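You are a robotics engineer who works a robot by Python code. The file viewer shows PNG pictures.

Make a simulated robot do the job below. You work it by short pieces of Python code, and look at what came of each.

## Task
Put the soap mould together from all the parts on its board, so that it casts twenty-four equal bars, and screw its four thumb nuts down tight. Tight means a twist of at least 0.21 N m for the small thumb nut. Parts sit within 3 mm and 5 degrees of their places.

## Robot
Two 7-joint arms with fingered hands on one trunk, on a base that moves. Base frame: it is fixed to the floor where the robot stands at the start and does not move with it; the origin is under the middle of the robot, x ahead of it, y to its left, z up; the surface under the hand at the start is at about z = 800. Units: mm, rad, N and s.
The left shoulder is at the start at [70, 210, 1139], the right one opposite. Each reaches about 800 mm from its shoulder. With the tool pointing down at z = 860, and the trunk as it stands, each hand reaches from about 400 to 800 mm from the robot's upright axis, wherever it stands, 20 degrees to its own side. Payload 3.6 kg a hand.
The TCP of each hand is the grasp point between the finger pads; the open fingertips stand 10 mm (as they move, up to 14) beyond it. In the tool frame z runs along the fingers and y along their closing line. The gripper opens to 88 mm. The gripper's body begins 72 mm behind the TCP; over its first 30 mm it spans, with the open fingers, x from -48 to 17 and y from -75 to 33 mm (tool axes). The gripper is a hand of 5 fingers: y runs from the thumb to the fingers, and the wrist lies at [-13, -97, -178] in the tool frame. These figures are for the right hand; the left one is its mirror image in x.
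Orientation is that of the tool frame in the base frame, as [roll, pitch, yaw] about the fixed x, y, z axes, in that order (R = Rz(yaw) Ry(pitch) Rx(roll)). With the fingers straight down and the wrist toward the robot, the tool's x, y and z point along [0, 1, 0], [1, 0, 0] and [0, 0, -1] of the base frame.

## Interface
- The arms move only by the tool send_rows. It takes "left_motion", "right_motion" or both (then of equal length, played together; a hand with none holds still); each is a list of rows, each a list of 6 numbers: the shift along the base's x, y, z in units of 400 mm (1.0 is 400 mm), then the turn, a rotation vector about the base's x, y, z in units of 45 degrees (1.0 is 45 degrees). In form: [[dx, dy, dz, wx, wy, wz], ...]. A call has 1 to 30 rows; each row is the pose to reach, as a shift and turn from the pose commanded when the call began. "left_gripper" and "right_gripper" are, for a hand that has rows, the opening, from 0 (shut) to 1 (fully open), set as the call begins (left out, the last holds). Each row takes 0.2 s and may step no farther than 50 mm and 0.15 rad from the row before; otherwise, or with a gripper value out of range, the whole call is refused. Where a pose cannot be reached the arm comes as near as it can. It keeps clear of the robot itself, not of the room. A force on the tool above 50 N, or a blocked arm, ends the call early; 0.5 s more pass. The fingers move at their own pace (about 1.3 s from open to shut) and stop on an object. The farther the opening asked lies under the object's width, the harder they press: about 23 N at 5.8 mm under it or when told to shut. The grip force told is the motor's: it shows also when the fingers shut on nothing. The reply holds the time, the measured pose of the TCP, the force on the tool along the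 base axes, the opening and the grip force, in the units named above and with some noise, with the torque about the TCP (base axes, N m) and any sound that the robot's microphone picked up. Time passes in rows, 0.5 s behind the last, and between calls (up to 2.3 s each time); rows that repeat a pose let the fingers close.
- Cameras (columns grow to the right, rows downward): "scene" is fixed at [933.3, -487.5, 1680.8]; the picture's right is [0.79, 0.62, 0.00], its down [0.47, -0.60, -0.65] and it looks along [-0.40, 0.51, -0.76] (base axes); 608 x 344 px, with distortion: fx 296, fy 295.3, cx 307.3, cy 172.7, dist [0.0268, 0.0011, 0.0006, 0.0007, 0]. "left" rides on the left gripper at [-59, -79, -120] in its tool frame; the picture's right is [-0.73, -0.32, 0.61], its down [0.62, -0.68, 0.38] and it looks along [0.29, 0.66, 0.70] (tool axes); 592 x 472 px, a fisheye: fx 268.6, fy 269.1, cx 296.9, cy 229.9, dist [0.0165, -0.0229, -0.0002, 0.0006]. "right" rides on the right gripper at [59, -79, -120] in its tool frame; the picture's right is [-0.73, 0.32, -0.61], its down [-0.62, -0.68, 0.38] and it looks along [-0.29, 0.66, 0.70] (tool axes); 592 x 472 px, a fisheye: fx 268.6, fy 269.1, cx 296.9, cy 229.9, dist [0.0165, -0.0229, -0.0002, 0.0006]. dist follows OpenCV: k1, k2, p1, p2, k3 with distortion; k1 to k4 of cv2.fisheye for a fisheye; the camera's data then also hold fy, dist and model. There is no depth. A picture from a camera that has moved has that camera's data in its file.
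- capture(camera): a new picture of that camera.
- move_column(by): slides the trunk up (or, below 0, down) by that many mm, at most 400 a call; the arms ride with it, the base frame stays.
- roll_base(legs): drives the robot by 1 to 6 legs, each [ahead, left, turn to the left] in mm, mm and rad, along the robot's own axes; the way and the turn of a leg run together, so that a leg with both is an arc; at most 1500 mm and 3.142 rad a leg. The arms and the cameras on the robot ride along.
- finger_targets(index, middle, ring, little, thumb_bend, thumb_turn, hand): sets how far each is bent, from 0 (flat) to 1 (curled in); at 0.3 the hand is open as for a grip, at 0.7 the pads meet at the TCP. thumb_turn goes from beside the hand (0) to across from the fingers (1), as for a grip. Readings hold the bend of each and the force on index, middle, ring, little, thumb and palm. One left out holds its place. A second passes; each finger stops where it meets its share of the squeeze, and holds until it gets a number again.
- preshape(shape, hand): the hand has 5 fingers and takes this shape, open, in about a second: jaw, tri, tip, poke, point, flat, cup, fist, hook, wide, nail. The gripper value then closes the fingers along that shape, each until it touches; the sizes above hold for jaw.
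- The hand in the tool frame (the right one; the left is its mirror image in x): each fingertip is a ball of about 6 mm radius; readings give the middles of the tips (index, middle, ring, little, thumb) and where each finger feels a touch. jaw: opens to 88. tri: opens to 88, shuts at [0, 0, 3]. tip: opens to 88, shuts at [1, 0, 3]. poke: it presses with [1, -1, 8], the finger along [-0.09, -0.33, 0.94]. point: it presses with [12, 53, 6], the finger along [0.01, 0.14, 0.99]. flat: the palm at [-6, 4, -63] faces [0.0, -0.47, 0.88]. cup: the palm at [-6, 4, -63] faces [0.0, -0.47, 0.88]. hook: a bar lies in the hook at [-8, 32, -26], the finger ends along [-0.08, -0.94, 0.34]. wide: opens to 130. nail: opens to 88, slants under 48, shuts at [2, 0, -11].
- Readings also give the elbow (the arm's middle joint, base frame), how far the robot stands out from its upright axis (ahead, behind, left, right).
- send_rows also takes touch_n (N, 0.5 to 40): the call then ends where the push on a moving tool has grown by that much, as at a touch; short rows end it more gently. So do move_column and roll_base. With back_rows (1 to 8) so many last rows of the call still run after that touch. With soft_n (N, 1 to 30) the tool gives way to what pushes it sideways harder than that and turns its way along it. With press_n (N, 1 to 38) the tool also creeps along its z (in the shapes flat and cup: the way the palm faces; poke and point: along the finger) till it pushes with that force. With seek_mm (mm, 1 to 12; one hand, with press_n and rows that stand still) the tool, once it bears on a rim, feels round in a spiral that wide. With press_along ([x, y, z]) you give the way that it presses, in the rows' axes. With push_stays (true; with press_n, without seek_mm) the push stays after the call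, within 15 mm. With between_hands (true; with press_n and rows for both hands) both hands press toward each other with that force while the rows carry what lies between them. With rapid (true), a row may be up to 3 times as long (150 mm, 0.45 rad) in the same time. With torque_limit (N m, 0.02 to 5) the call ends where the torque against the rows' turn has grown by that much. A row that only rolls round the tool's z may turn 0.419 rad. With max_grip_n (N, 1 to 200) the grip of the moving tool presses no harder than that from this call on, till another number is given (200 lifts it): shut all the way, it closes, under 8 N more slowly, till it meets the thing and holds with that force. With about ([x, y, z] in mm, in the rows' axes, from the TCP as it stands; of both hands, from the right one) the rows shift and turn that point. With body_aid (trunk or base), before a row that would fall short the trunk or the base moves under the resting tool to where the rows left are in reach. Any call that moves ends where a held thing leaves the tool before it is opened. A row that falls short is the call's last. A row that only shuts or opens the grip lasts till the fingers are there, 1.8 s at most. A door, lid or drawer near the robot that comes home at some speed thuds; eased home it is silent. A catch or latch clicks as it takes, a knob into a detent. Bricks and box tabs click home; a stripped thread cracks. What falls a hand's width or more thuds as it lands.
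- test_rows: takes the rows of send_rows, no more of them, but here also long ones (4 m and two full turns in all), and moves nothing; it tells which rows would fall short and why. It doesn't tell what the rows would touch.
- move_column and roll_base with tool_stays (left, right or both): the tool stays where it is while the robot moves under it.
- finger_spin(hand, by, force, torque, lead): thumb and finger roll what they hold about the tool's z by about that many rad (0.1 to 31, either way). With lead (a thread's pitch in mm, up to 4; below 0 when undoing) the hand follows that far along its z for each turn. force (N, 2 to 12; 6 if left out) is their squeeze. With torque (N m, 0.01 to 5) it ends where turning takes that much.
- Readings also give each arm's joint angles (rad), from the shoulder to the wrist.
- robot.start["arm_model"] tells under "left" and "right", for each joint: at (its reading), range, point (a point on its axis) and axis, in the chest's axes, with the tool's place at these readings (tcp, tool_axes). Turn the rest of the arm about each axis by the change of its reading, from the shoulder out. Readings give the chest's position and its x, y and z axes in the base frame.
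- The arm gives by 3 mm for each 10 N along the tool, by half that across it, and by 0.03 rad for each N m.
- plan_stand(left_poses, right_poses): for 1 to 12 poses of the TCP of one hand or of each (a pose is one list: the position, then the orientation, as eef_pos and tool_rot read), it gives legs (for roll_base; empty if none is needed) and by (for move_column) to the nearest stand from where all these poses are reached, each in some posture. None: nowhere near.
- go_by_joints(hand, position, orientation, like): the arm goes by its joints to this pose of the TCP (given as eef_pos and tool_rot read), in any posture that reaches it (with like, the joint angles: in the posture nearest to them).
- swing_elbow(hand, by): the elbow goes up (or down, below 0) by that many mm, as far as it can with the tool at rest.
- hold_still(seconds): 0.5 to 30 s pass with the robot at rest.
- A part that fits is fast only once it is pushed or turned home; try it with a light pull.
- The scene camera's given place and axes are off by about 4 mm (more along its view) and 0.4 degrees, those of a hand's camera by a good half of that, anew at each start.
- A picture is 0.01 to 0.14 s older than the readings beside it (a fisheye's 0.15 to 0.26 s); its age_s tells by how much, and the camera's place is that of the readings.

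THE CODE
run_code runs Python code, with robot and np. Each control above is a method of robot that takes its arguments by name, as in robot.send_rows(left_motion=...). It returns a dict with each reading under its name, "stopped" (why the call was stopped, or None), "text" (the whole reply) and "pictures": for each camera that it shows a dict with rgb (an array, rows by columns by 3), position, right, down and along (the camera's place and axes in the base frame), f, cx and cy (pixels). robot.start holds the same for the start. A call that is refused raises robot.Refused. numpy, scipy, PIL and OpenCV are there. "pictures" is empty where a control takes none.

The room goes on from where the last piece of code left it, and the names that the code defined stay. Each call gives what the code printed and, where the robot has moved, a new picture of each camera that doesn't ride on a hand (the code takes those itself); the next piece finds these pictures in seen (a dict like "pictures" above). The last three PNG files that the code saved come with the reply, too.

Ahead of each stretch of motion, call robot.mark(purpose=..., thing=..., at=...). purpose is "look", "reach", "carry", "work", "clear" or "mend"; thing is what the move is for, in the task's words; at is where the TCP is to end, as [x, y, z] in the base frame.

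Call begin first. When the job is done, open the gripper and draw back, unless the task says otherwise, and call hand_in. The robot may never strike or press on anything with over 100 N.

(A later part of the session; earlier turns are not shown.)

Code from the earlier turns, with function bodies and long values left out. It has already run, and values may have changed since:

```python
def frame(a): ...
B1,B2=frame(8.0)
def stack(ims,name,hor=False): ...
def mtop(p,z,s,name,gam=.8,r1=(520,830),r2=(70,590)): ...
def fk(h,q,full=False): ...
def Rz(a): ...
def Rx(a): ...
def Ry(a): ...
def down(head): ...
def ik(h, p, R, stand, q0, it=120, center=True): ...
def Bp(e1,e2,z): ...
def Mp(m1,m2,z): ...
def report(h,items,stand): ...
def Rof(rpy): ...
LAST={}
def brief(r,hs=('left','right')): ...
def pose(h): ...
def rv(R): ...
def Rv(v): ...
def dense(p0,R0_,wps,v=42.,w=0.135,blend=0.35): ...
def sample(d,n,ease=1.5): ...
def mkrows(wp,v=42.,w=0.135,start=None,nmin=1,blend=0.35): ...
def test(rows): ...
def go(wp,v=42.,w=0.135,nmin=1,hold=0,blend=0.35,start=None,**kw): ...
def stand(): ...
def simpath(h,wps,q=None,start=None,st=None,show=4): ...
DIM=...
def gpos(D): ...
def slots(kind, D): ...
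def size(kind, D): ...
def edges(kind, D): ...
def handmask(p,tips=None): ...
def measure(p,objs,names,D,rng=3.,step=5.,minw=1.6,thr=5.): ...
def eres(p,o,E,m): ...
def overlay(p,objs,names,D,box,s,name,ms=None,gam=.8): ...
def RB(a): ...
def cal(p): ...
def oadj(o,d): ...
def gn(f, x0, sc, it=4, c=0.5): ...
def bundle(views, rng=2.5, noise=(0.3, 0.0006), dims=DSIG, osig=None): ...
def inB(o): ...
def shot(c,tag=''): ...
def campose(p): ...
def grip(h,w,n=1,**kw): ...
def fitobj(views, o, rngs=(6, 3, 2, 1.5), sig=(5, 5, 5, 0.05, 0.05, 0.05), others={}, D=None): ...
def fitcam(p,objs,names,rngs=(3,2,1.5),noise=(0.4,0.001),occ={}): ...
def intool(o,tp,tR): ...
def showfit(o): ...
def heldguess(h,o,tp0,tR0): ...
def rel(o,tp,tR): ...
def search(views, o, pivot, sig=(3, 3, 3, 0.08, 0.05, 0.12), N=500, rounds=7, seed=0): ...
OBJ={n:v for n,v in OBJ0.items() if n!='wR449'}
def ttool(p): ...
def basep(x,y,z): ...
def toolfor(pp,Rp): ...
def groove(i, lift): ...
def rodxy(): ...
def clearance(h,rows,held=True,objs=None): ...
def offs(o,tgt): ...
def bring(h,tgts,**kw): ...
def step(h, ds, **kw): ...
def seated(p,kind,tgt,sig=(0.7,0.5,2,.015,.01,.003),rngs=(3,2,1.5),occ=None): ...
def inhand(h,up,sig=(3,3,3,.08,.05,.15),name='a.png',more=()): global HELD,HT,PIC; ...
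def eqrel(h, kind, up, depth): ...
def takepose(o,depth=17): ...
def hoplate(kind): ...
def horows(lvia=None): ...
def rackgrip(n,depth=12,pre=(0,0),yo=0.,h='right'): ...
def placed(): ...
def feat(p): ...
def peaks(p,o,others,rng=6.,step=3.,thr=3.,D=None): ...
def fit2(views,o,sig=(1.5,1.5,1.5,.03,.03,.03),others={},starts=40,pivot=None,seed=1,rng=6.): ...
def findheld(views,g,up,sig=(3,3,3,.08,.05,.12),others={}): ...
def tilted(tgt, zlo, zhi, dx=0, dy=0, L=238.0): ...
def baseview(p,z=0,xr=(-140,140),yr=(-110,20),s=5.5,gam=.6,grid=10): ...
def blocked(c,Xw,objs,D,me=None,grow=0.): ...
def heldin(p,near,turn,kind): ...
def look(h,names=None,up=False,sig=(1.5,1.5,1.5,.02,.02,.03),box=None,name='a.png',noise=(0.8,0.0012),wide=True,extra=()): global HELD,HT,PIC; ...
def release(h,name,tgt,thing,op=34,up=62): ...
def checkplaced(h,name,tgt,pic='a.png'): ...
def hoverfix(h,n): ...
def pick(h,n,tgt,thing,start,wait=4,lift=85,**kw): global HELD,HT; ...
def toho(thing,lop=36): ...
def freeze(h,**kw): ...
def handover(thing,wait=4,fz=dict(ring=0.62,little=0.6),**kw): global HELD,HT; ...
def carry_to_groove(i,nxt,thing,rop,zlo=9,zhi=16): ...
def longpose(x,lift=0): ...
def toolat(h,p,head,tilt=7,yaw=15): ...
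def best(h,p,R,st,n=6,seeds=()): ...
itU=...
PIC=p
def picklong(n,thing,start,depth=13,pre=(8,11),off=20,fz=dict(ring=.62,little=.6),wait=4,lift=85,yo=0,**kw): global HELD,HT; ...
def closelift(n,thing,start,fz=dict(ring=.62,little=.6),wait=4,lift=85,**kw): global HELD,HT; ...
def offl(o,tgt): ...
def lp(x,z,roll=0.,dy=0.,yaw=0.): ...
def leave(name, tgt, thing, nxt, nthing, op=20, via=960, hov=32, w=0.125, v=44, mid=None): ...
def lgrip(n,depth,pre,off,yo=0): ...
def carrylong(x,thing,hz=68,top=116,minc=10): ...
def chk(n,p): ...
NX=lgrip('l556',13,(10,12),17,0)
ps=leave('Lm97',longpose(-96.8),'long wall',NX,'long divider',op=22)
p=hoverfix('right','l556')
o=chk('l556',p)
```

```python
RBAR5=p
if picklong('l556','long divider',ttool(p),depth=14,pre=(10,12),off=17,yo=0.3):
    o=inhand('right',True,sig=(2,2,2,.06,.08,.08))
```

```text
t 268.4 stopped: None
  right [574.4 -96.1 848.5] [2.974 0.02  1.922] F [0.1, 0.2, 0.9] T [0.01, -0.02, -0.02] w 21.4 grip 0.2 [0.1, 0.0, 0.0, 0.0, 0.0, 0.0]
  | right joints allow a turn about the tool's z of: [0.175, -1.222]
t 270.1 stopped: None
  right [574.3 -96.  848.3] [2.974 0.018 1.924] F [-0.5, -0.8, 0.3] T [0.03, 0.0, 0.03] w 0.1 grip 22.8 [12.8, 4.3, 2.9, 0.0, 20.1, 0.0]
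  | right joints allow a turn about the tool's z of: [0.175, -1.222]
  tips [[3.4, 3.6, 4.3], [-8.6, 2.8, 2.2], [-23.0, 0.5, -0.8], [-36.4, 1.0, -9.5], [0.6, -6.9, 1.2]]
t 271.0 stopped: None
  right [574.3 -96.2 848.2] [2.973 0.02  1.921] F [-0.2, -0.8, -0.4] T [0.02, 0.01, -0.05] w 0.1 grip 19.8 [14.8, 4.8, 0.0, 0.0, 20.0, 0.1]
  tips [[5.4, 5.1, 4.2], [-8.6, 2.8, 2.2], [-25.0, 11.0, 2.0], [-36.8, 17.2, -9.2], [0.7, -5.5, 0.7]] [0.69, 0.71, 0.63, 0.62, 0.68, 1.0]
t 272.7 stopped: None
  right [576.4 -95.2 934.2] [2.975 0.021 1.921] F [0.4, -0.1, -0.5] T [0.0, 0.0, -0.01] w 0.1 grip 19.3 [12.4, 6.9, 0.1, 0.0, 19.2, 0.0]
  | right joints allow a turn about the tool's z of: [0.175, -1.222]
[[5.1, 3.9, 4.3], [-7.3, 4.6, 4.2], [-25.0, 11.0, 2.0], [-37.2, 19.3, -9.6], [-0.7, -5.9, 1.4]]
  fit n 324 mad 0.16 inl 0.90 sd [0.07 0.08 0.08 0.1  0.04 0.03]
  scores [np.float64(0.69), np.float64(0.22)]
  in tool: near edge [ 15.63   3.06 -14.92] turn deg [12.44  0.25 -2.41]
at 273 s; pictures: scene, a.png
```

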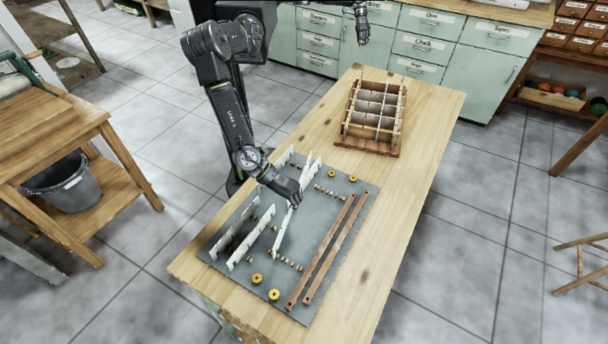

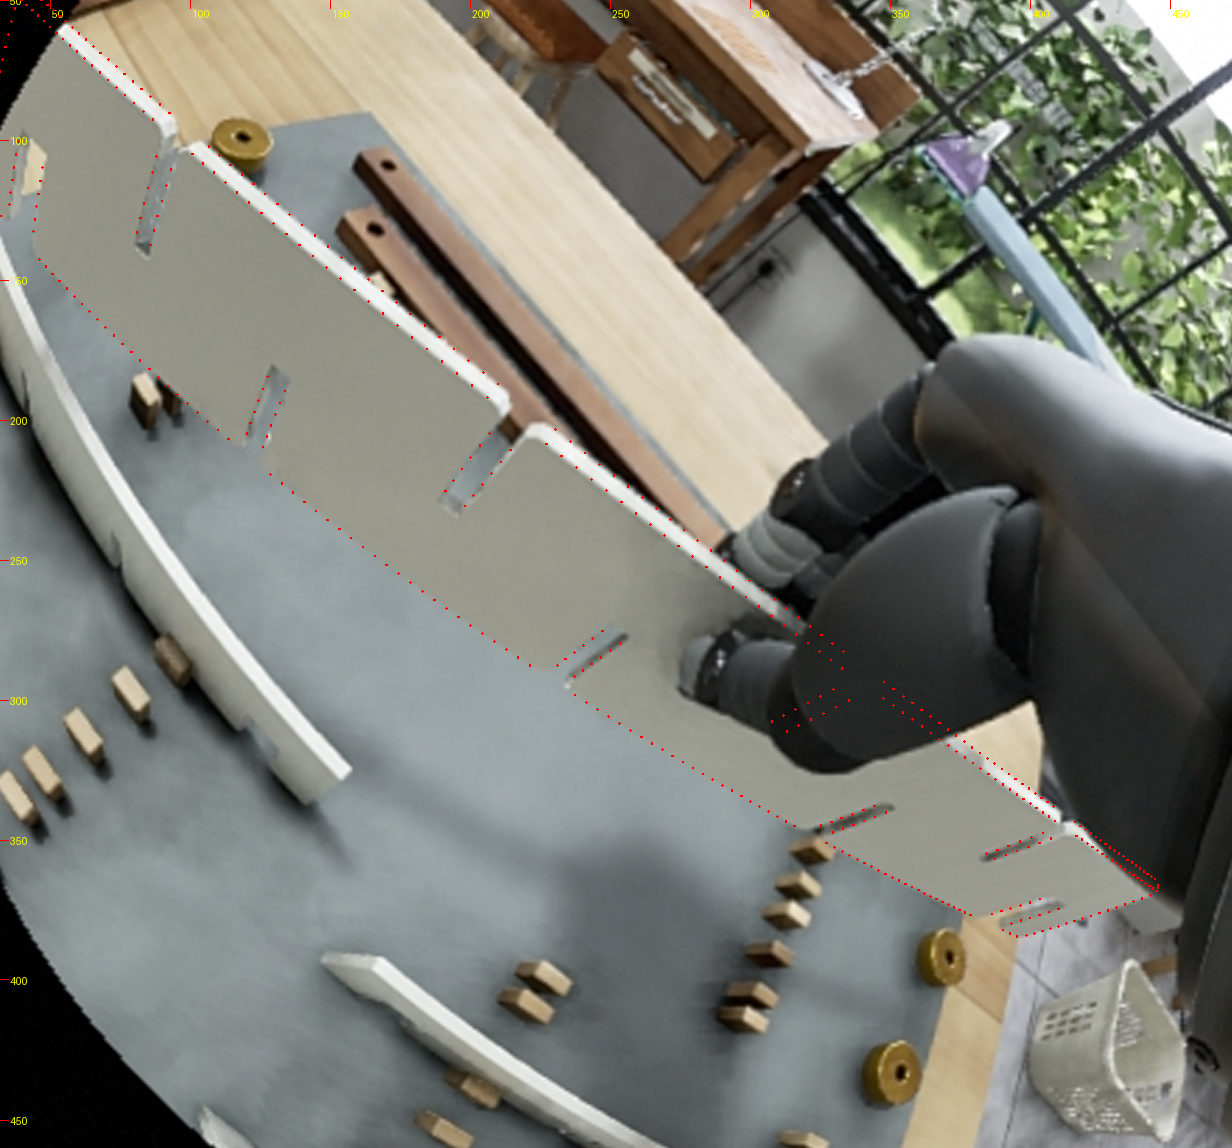

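```python
if carrylong(-30.4,'long divider',hz=76,top=120,minc=8):
    o=look('right',up=True,sig=(2,2,2,.05,.05,.12),box=(10,20,470,460));offl(o,longpose(-30.4))
```

```text
21 every row is in reach
clearance [28, 37, 45, 54, 64, 55, 43, 41, 38, 36, 35, 36, 38, 41, 46, 51, 58, 61, 53, 26, 17]
t 278.3 stopped: None
  right [479.3 534.3 939.6] [ 2.921 -0.004  1.916] F [0.8, 0.0, -1.0] T [0.0, 0.01, -0.05] w 0.1 grip 19.6 [11.9, 7.1, 0.1, 0.0, 19.0, 0.0]
  | right joints allow a turn about the tool's z of: [1.571, -1.222]
[[5.1, 3.9, 4.3], [-7.6, 5.8, 2.6], [-25.0, 11.0, 2.0], [-37.2, 19.3, -9.6], [-0.7, -5.9, 1.4]] [1.773, 0.473, -2.159, 1.967, 0.648, -1.311, 2.046]
  fit n 299 mad 0.14 inl 0.90 sd [0.05 0.08 0.08 0.08 0.04 0.03]
  scores [np.float64(0.82), np.float64(0.51)]
cam [-0.09 -0.82  0.02 -0.05 -0.05  0.1 ] sd [0.18 0.16 0.09 0.04 0.04 0.03] n 689 mad 0.22
  fit n 299 mad 0.14 inl 0.90 sd [0.05 0.08 0.08 0.08 0.04 0.03]
  in tool: near edge [ 15.42   2.51 -14.18] turn deg [13.52  0.15 -7.03]
    left  bottom [-14.58  -1.01  73.67]
    mid   bottom [-1.24 -0.49 74.56]
    right bottom [12.1   0.04 75.45]
    mid   top    [-0.35 -0.13 74.55]
    turn (mould axes, deg) [-0.33  0.94  4.45]
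at 278 s; pictures: scene, a.png
```

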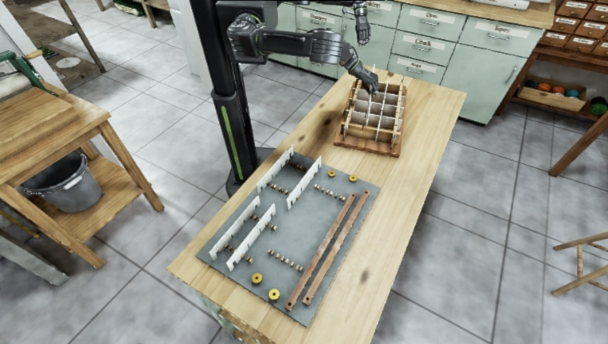

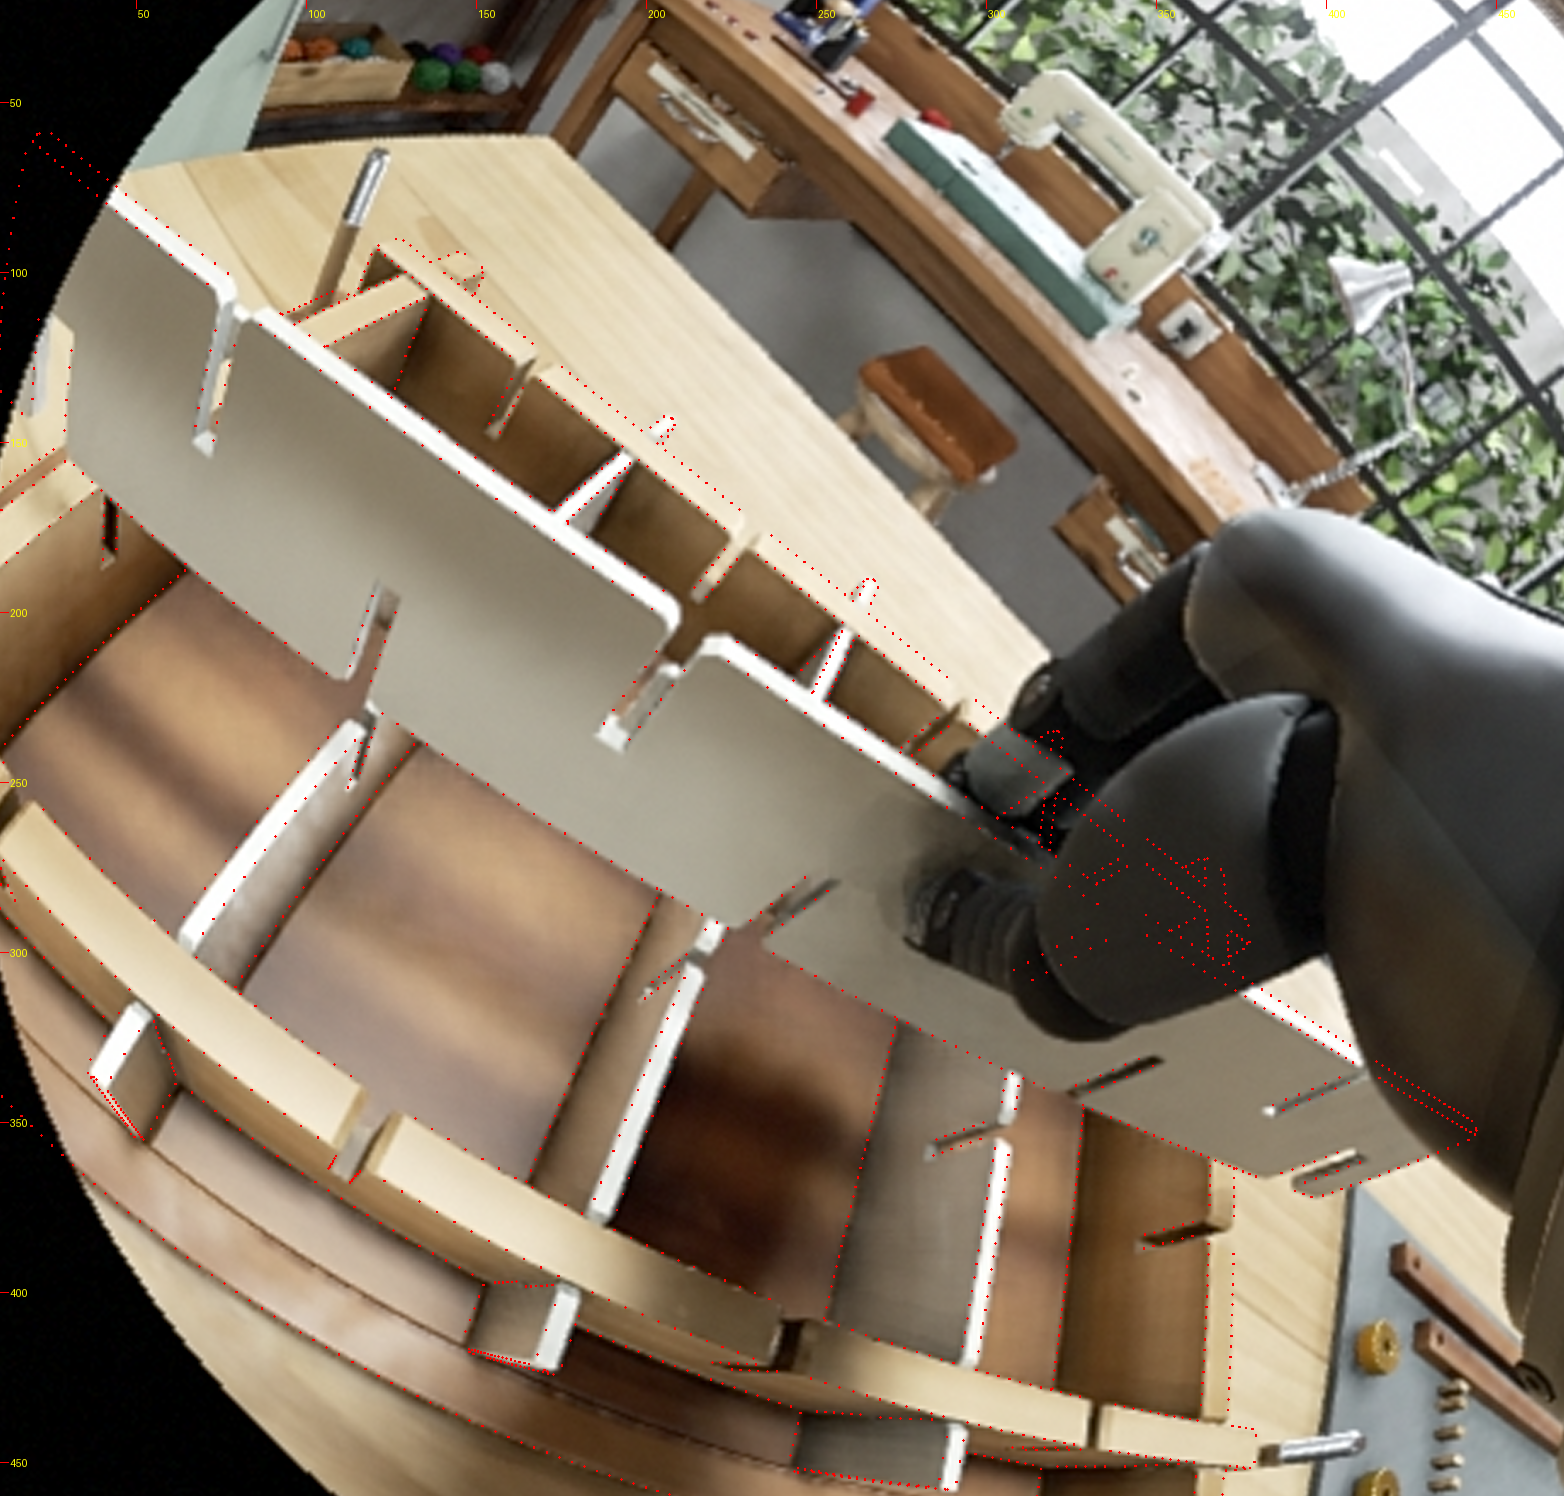

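```python
robot.mark(purpose='carry',thing='long divider',at=list(toolfor(*longpose(-30.4))[0]))
r=bring('right',[lp(-30.4,62,.1),lp(-30.4,44,.2)],v=3.5,w=.016,hold=2,touch_n=4);print(r['right_fingertips'])
o=look('right',up=True,sig=(1.5,1.5,1.5,.03,.03,.06),box=(10,20,470,460));offl(o,longpose(-30.4))
```

```text
t 281.2 stopped: None
  right [478.2 531.9 910.9] [ 2.902 -0.013  1.838] F [0.2, 0.6, -0.6] T [-0.02, -0.02, 0.01] w 0.1 grip 18.9 [11.9, 7.2, 0.0, 0.0, 19.0, 0.0]
  | right joints allow a turn about the tool's z of: [1.396, -1.396]
[[5.1, 3.9, 4.3], [-8.4, 6.2, 3.8], [-25.0, 11.0, 2.0], [-37.2, 19.3, -9.6], [-1.2, -5.9, 0.9]]
  fit n 287 mad 0.13 inl 0.93 sd [0.05 0.08 0.09 0.09 0.04 0.03]
  scores [np.float64(0.8), np.float64(0.8)]
cam [-0.58  0.63  0.69 -0.06 -0.02  0.02] sd [0.14 0.13 0.07 0.03 0.04 0.02] n 669 mad 0.20
  fit n 279 mad 0.12 inl 0.93 sd [0.05 0.08 0.09 0.09 0.04 0.03]
  in tool: near edge [ 15.11   2.32 -14.74] turn deg [13.68  1.38 -7.76]
    left  bottom [-3.69 -0.51 48.59]
    mid   bottom [-0.83 -0.45 45.08]
    right bottom [ 2.04 -0.39 41.57]
    mid   top    [-0.83 -1.58 45.07]
    turn (mould axes, deg) [ 1.17 -0.01  0.95]
at 281 s; pictures: scene, a.png
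```

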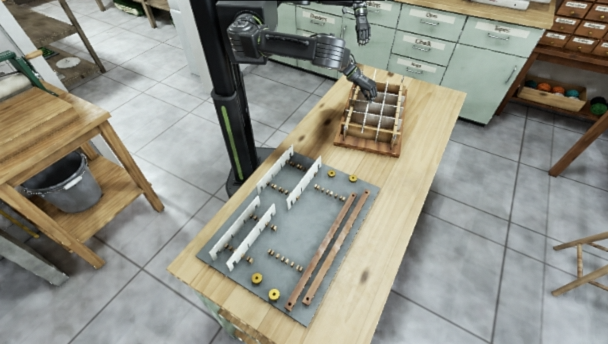

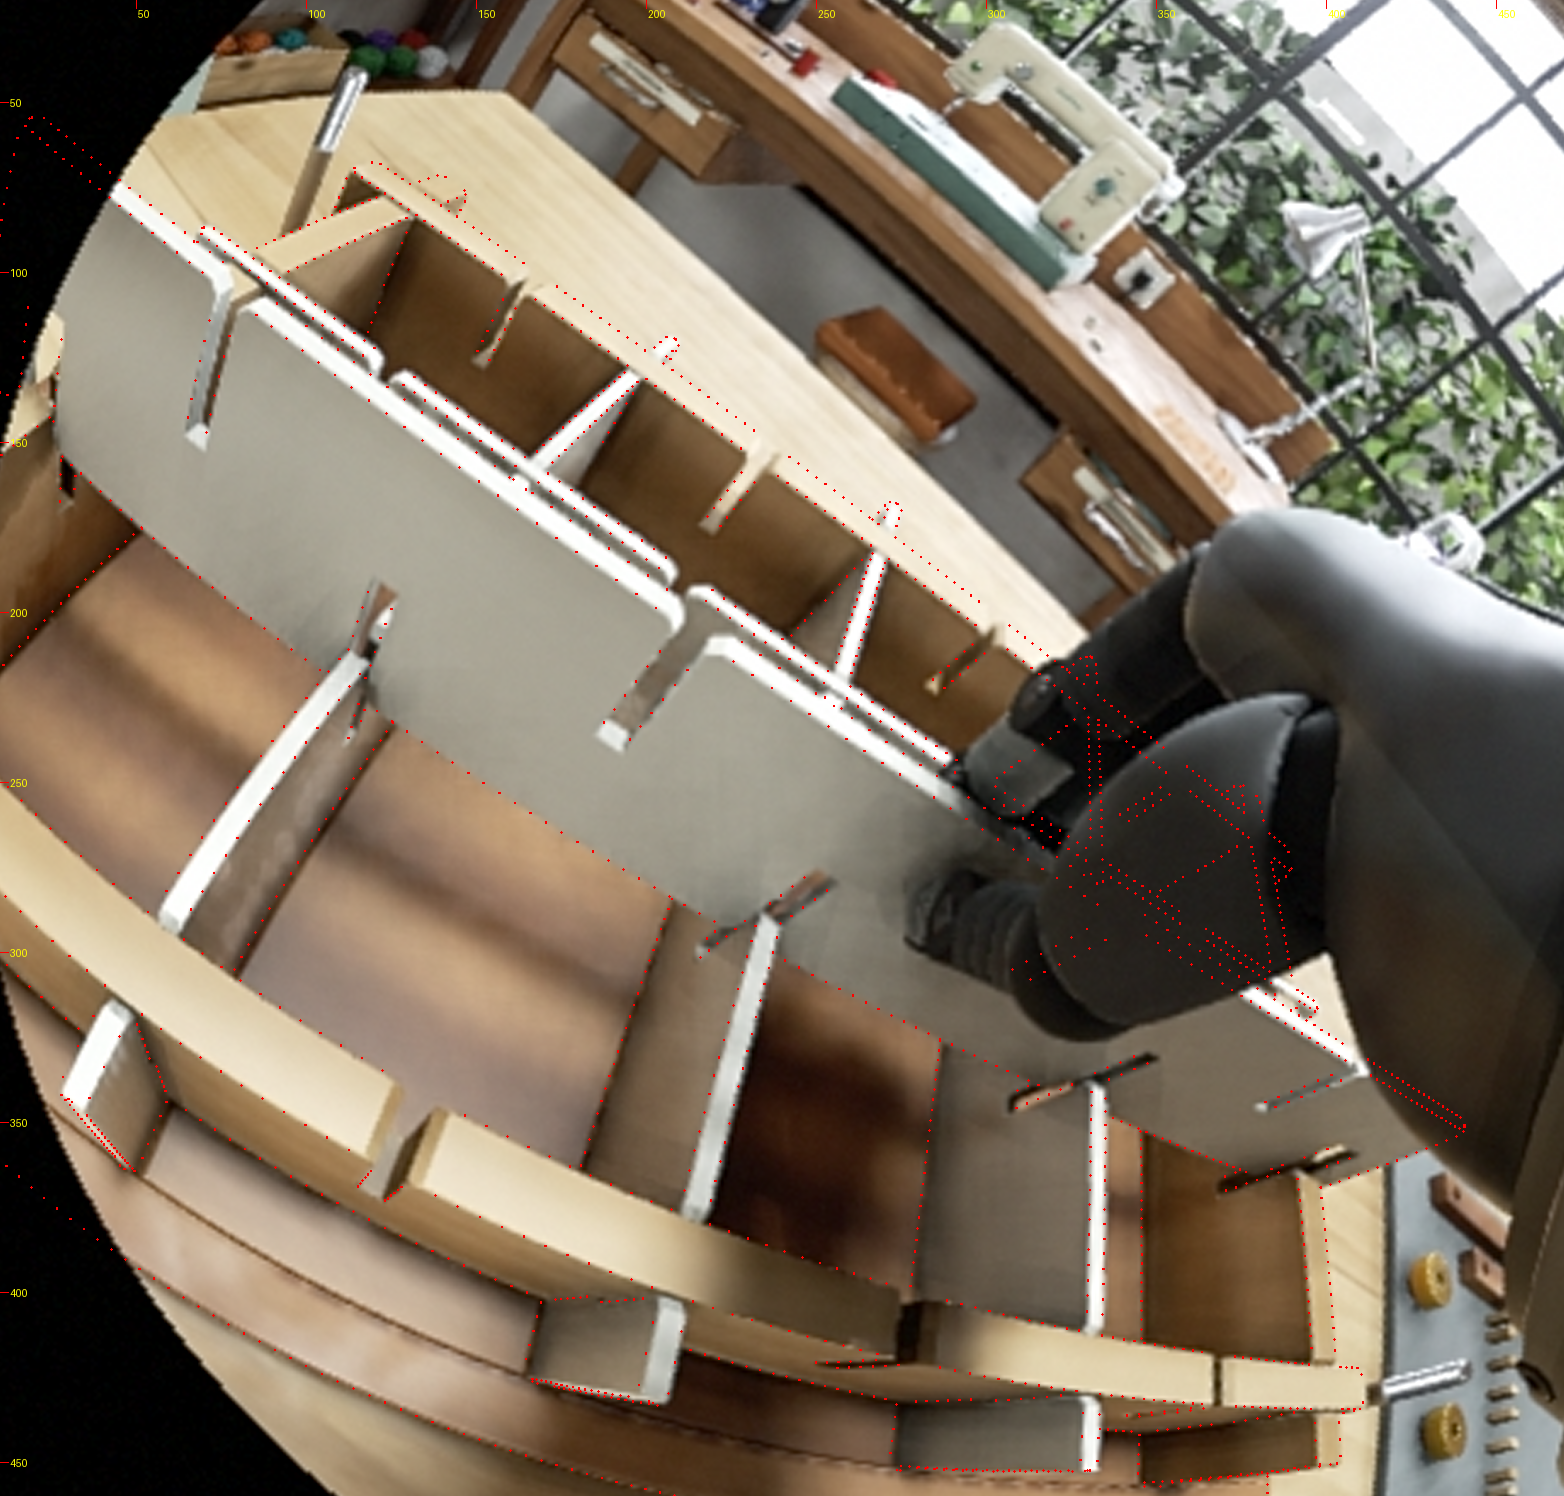

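```python
r=bring('right',[lp(-30.4,41,0,dy=-.3),lp(-30.4,33,0,dy=-.3)],v=3,w=.01,hold=2,touch_n=4);print(r['right_fingertips'])
o=look('right',up=True,sig=(1.5,1.5,1.5,.03,.03,.04),box=(10,20,470,460));offl(o,longpose(-30.4))
```

```text
t 283.2 stopped: None
  right [477.2 531.8 897.6] [2.898 0.005 1.825] F [1.2, -0.2, -0.8] T [0.02, 0.05, 0.02] w 0.1 grip 18.8 [11.9, 7.1, 0.0, 0.0, 19.0, 0.2]
  | right joints allow a turn about the tool's z of: [1.396, -1.396]
[[5.1, 3.9, 4.3], [-8.4, 6.2, 3.8], [-25.0, 11.0, 2.0], [-37.2, 19.3, -9.6], [-1.2, -5.9, 0.9]]
  fit n 241 mad 0.12 inl 0.92 sd [0.06 0.09 0.1  0.09 0.05 0.04]
  scores [np.float64(0.78), np.float64(0.78)]
cam [-1.23  0.27  0.18 -0.11 -0.03  0.05] sd [0.12 0.11 0.06 0.03 0.04 0.02] n 683 mad 0.18
  fit n 241 mad 0.11 inl 0.93 sd [0.06 0.09 0.1  0.09 0.05 0.04]
  in tool: near edge [ 14.99   2.28 -14.82] turn deg [13.82  1.7  -8.19]
    left  bottom [-2.21 -0.49 33.89]
    mid   bottom [-0.49 -0.48 32.46]
    right bottom [ 1.23 -0.46 31.04]
    mid   top    [-0.51 -0.94 32.46]
    turn (mould axes, deg) [ 0.47 -0.03  0.57]
at 283 s; pictures: scene, a.png
```

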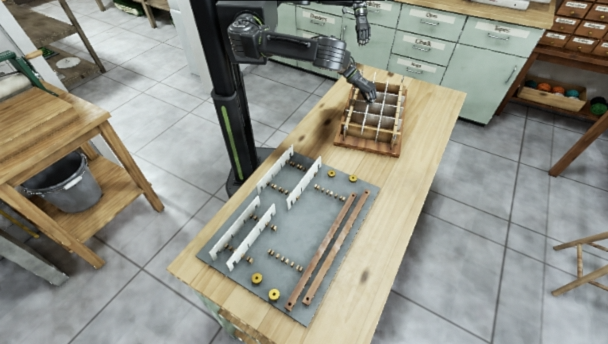

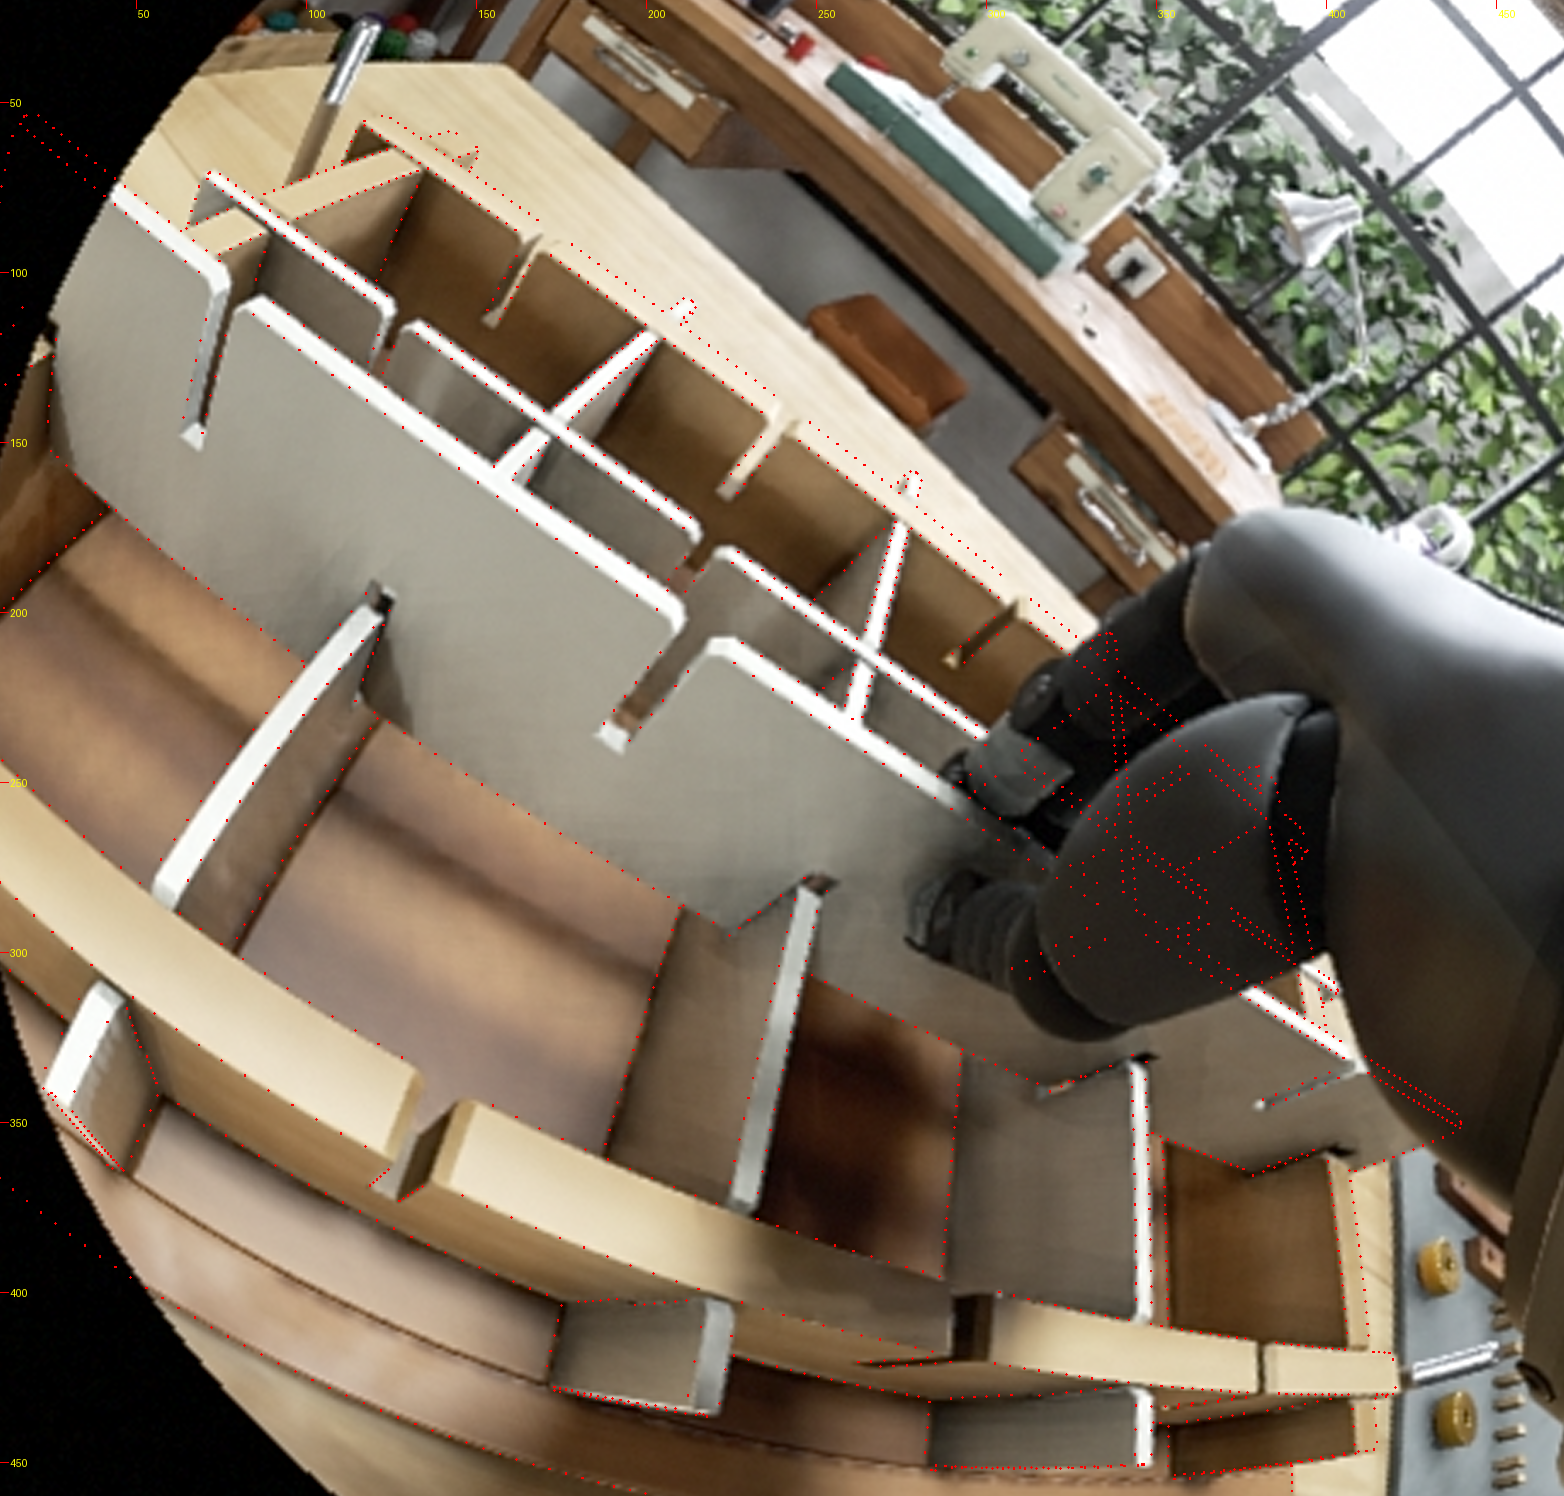

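```python
r=bring('right',[lp(-30.2,31.5,-.1,dy=-.3,yaw=-.3),lp(-30.2,22,-.2,dy=-.3,yaw=-.4),lp(-30.2,-1.5,-.2,dy=-.3,yaw=-.4)],v=3,w=.007,hold=1,touch_n=5);print(r['right_fingertips'])
o=look('right',up=True,sig=(1.5,1.5,1.5,.03,.03,.04),box=(10,20,470,460));offl(o,longpose(-30.4))
```

```text
t 287.1 stopped: stopped in row 16 (right hand): the force on the tool changed by as much as was asked; the commanded pose now lies on the row's line, as far along as the tool got
  right [478.8 534.4 867.1] [2.898 0.018 1.804] F [0.4, -1.6, -1.0] T [-0.01, 0.01, -0.05] w 0.1 grip 19.5 [12.5, 7.0, 0.0, 0.0, 19.5, 0.0]
  | right joints allow a turn about the tool's z of: [1.396, -1.396]
  | stopped in row 16 (right hand): the force on the tool changed by as much as was asked; the commanded pose now lies on the row's line, as far along as the tool got
[[5.1, 3.9, 4.3], [-8.4, 6.2, 3.8], [-25.0, 11.0, 2.0], [-35.4, 18.9, -10.3], [-1.1, -5.0, 0.7]]
  fit n 194 mad 0.09 inl 0.91 sd [0.07 0.1  0.11 0.1  0.05 0.05]
  scores [np.float64(0.81), np.float64(0.81)]
cam [-0.64 -0.07  2.25 -0.12  0.05  0.02] sd [0.1  0.08 0.05 0.03 0.03 0.02] n 658 mad 0.20
  fit n 194 mad 0.10 inl 0.89 sd [0.06 0.11 0.11 0.1  0.05 0.05]
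  in tool: near edge [ 14.39   2.66 -14.87] turn deg [14.32  2.07 -8.78]
    left  bottom [-0.5  -0.38  0.41]
    mid   bottom [ 0.06 -0.38  0.13]
    right bottom [ 0.62 -0.38 -0.15]
    mid   top    [ 0.59 -0.47  0.13]
    turn (mould axes, deg) [0.09 0.55 0.19]
at 287 s; pictures: scene, a.png
```

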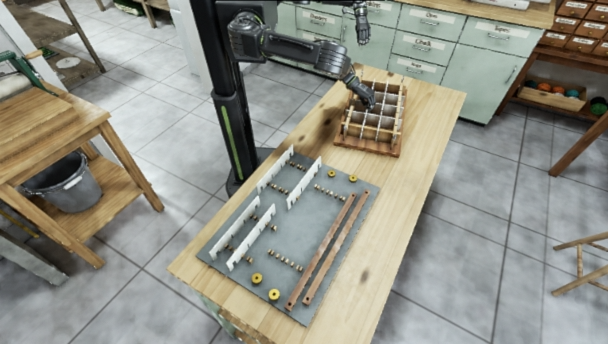

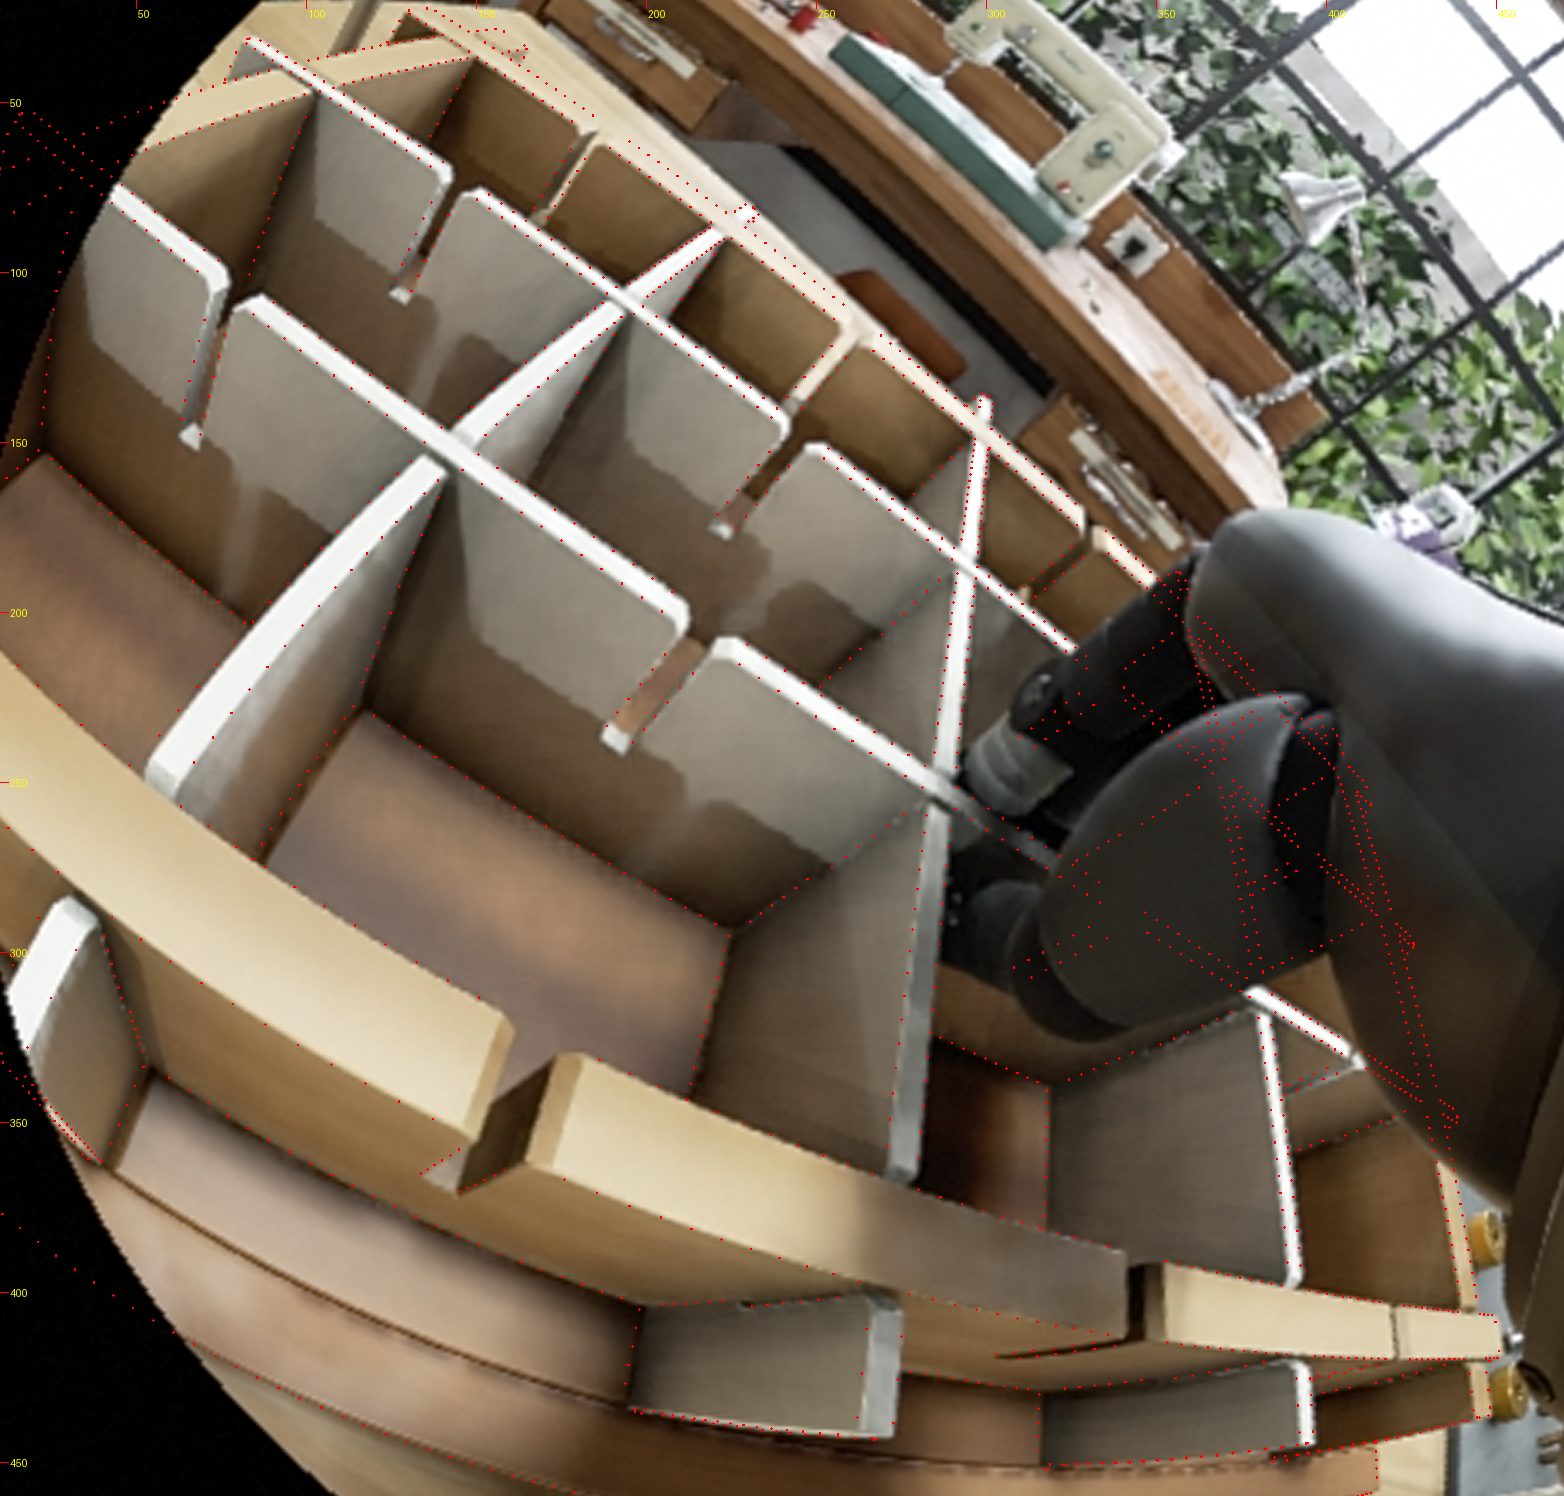

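```python
def uppose(y,lift=0,x=0.6): return basep(x,y,lift),OBJ['base']['R'].copy()
print(stand())
p,R=pose('right')
for n,pp,RR in itU:
    b=best('right',pp,RR,stand(),4,[np.array(LAST['right_joint angles'])]);b2=best('right',pp+[0,0,70],RR,stand(),4,[b[2]])
    print(n,'err %.0f marg %.2f'%b[:2],b[2],b[3].round(0),'| high err %.0f marg %.2f'%b2[:2])
# whole path test: pick uL513 then place at +126
def longrow(P,RR): return [float(x) for x in np.r_[(P-p)/400,rv(RR@R.T)/(np.pi/4)]]
for k in (3,2,1,0):
  for j in (7,):
    a=itU[k];b=itU[j]
    rows=[longrow(p+[0,0,80],R),longrow(a[1]+[0,0,80],a[2]),longrow(a[1],a[2]),longrow(a[1]+[0,0,120],a[2]),longrow(b[1]+[0,0,110],b[2]),longrow(b[1],b[2])]
    print(a[0],b[0],robot.test_rows(right_motion=rows)['text'].split('right fingertips')[0][:400])
```

```text
(-33.6, 321.4, np.float64(32.798568071920684), 1202.7)
uR416 err 0 marg 0.35 [ 0.25  1.72 -2.04  1.03  1.23  1.07  0.81] [ 289.  -87. 1219.] | high err 0 marg 0.39
uR481 err 0 marg 0.39 [ 2.28  2.16 -2.18  0.85  2.03 -0.99 -1.31] [ 195. -101. 1091.] | high err 0 marg 0.40
uL384 err 0 marg 0.27 [-0.83  0.12  1.03  2.24  1.11 -1.06 -0.55] [ -8.  15. 987.] | high err 0 marg 0.14
uL513 err 0 marg 0.54 [ 1.    1.91 -1.87  1.97 -0.22 -0.21  1.81] [ 241. -107. 1236.] | high err 0 marg 0.42
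u-126 err 0 marg 0.35 [ 1.46  0.69 -2.01  1.04 -0.49  1.06  1.37] [ 442.  170. 1163.] | high err 0 marg 0.34
u-42 err 0 marg 0.46 [ 1.48  0.51 -2.05  1.01 -0.45  0.96  1.46] [ 440.  224. 1164.] | high err 0 marg 0.39
u42 err 0 marg 0.49 [ 1.46  0.3  -2.05  0.87 -0.42  0.92  1.54] [ 423.  287. 1157.] | high err 0 marg 0.46
u126 err 0 marg 0.40 [ 1.38  0.   -2.03  0.51 -0.4   1.01  1.57] [ 375.  364. 1134.] | high err 0 marg 0.41
uL513 u126 every row is in reach

uL384 u126 right hand would fall short: row 2, 3, 4, 5 (row 2: joint 3, 4, 6 at its end (1 is at the shoulder); short by 314.0 mm and 0.122 rad; another posture of the arm reaches the last pose; with body_aid the robot looks for a place from which the rows are in reach)

uR481 u126 every row is in reach

uR416 u126 right hand would fall short: row 2 (row 2: joint 4 at its end (1 is at the shoulder); short by 502.0 mm and 0.122 rad; another posture of the arm reaches the last pose; with body_aid the robot looks for a place from which the rows are in reach)
at 287 s; pictures: scene
```

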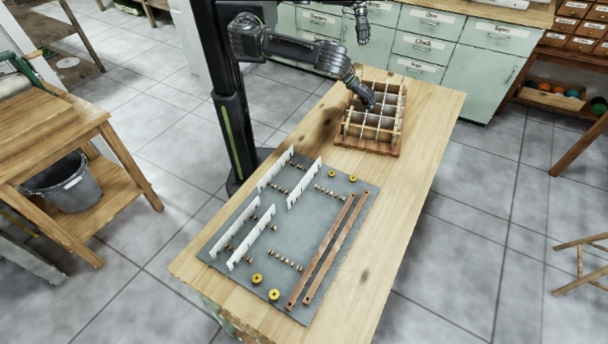

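```python
o=chk('uL513',RBAR5);OBJ['uL513'].update(p=o['p'],R=o['R'])
def ugrip(n,depth=13,pre=(8,15),off=-7,yo=0):
    o=OBJ[n];H=size(o['kind'],DIM)[2];T=Rv(np.radians([pre[0],0,pre[1]]));Rt=down(8.1)@T.T
    return o['p']+o['R']@[off,0,H]+[0,0,-depth]+B1*(0.6+yo),Rt
NX=ugrip('uL513')
ps=leave('Lm31',longpose(-30.4),'long divider',NX,'upper cross divider',op=20)
RL4=ps
p=hoverfix('right','uL513');print(ttool(p)[0]-NX[0])
o=chk('uL513',p)
overlay(cal(p),OBJ,[k for k in OBJ if OBJ[k].get('rack')],DIM,(20,40,460,470),3,'a.png')
```

```text
fit n 210 mad 0.28 inl 0.93 sd [0.08 0.08 0.22 0.1  0.1  0.06]
uL513 shift [-0.06  0.83 -0.36] [3.78 0.02 0.01]
t 289.5 stopped: None
  right [478.  535.7 909. ] [2.898 0.015 1.809] F [0.1, 0.2, 0.4] T [-0.02, 0.04, 0.0] w 21.8 grip 0.1 [0.0, 0.0, 0.0, 0.0, 0.0, 0.0]
  | right joints allow a turn about the tool's z of: [1.396, -1.396]
14 every row is in reach
t 293.5 stopped: None
  right [511.   54.  884.6] [3.001 0.019 1.97 ] F [0.2, -0.2, 0.4] T [-0.03, -0.02, 0.02] w 21.8 grip 0.0 [0.0, 0.1, 0.1, 0.0, 0.0, 0.1]
  | right joints allow a turn about the tool's z of: [1.047, -0.175]
[[5.5, 15.3, 3.2], [-8.7, 15.8, 3.0], [-23.1, 16.3, -0.2], [-36.3, 17.9, -9.8], [-0.6, -17.0, 2.7]] [1.499, 2.075, -2.087, 2.065, 0.737, -0.325, 0.691]
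cam [ 0.1   0.69  0.14 -0.02 -0.02  0.07] sd [0.23 0.24 0.22 0.07 0.07 0.04] n 266 mad 0.20
[ 2.37 -0.19 33.35]
  fit n 281 mad 0.18 inl 0.89 sd [0.08 0.07 0.14 0.1  0.08 0.05]
uL513 shift [ 0.01  0.23 -0.01] [ 0.29 -0.07 -0.05]
at 293 s; pictures: scene, a.png
```

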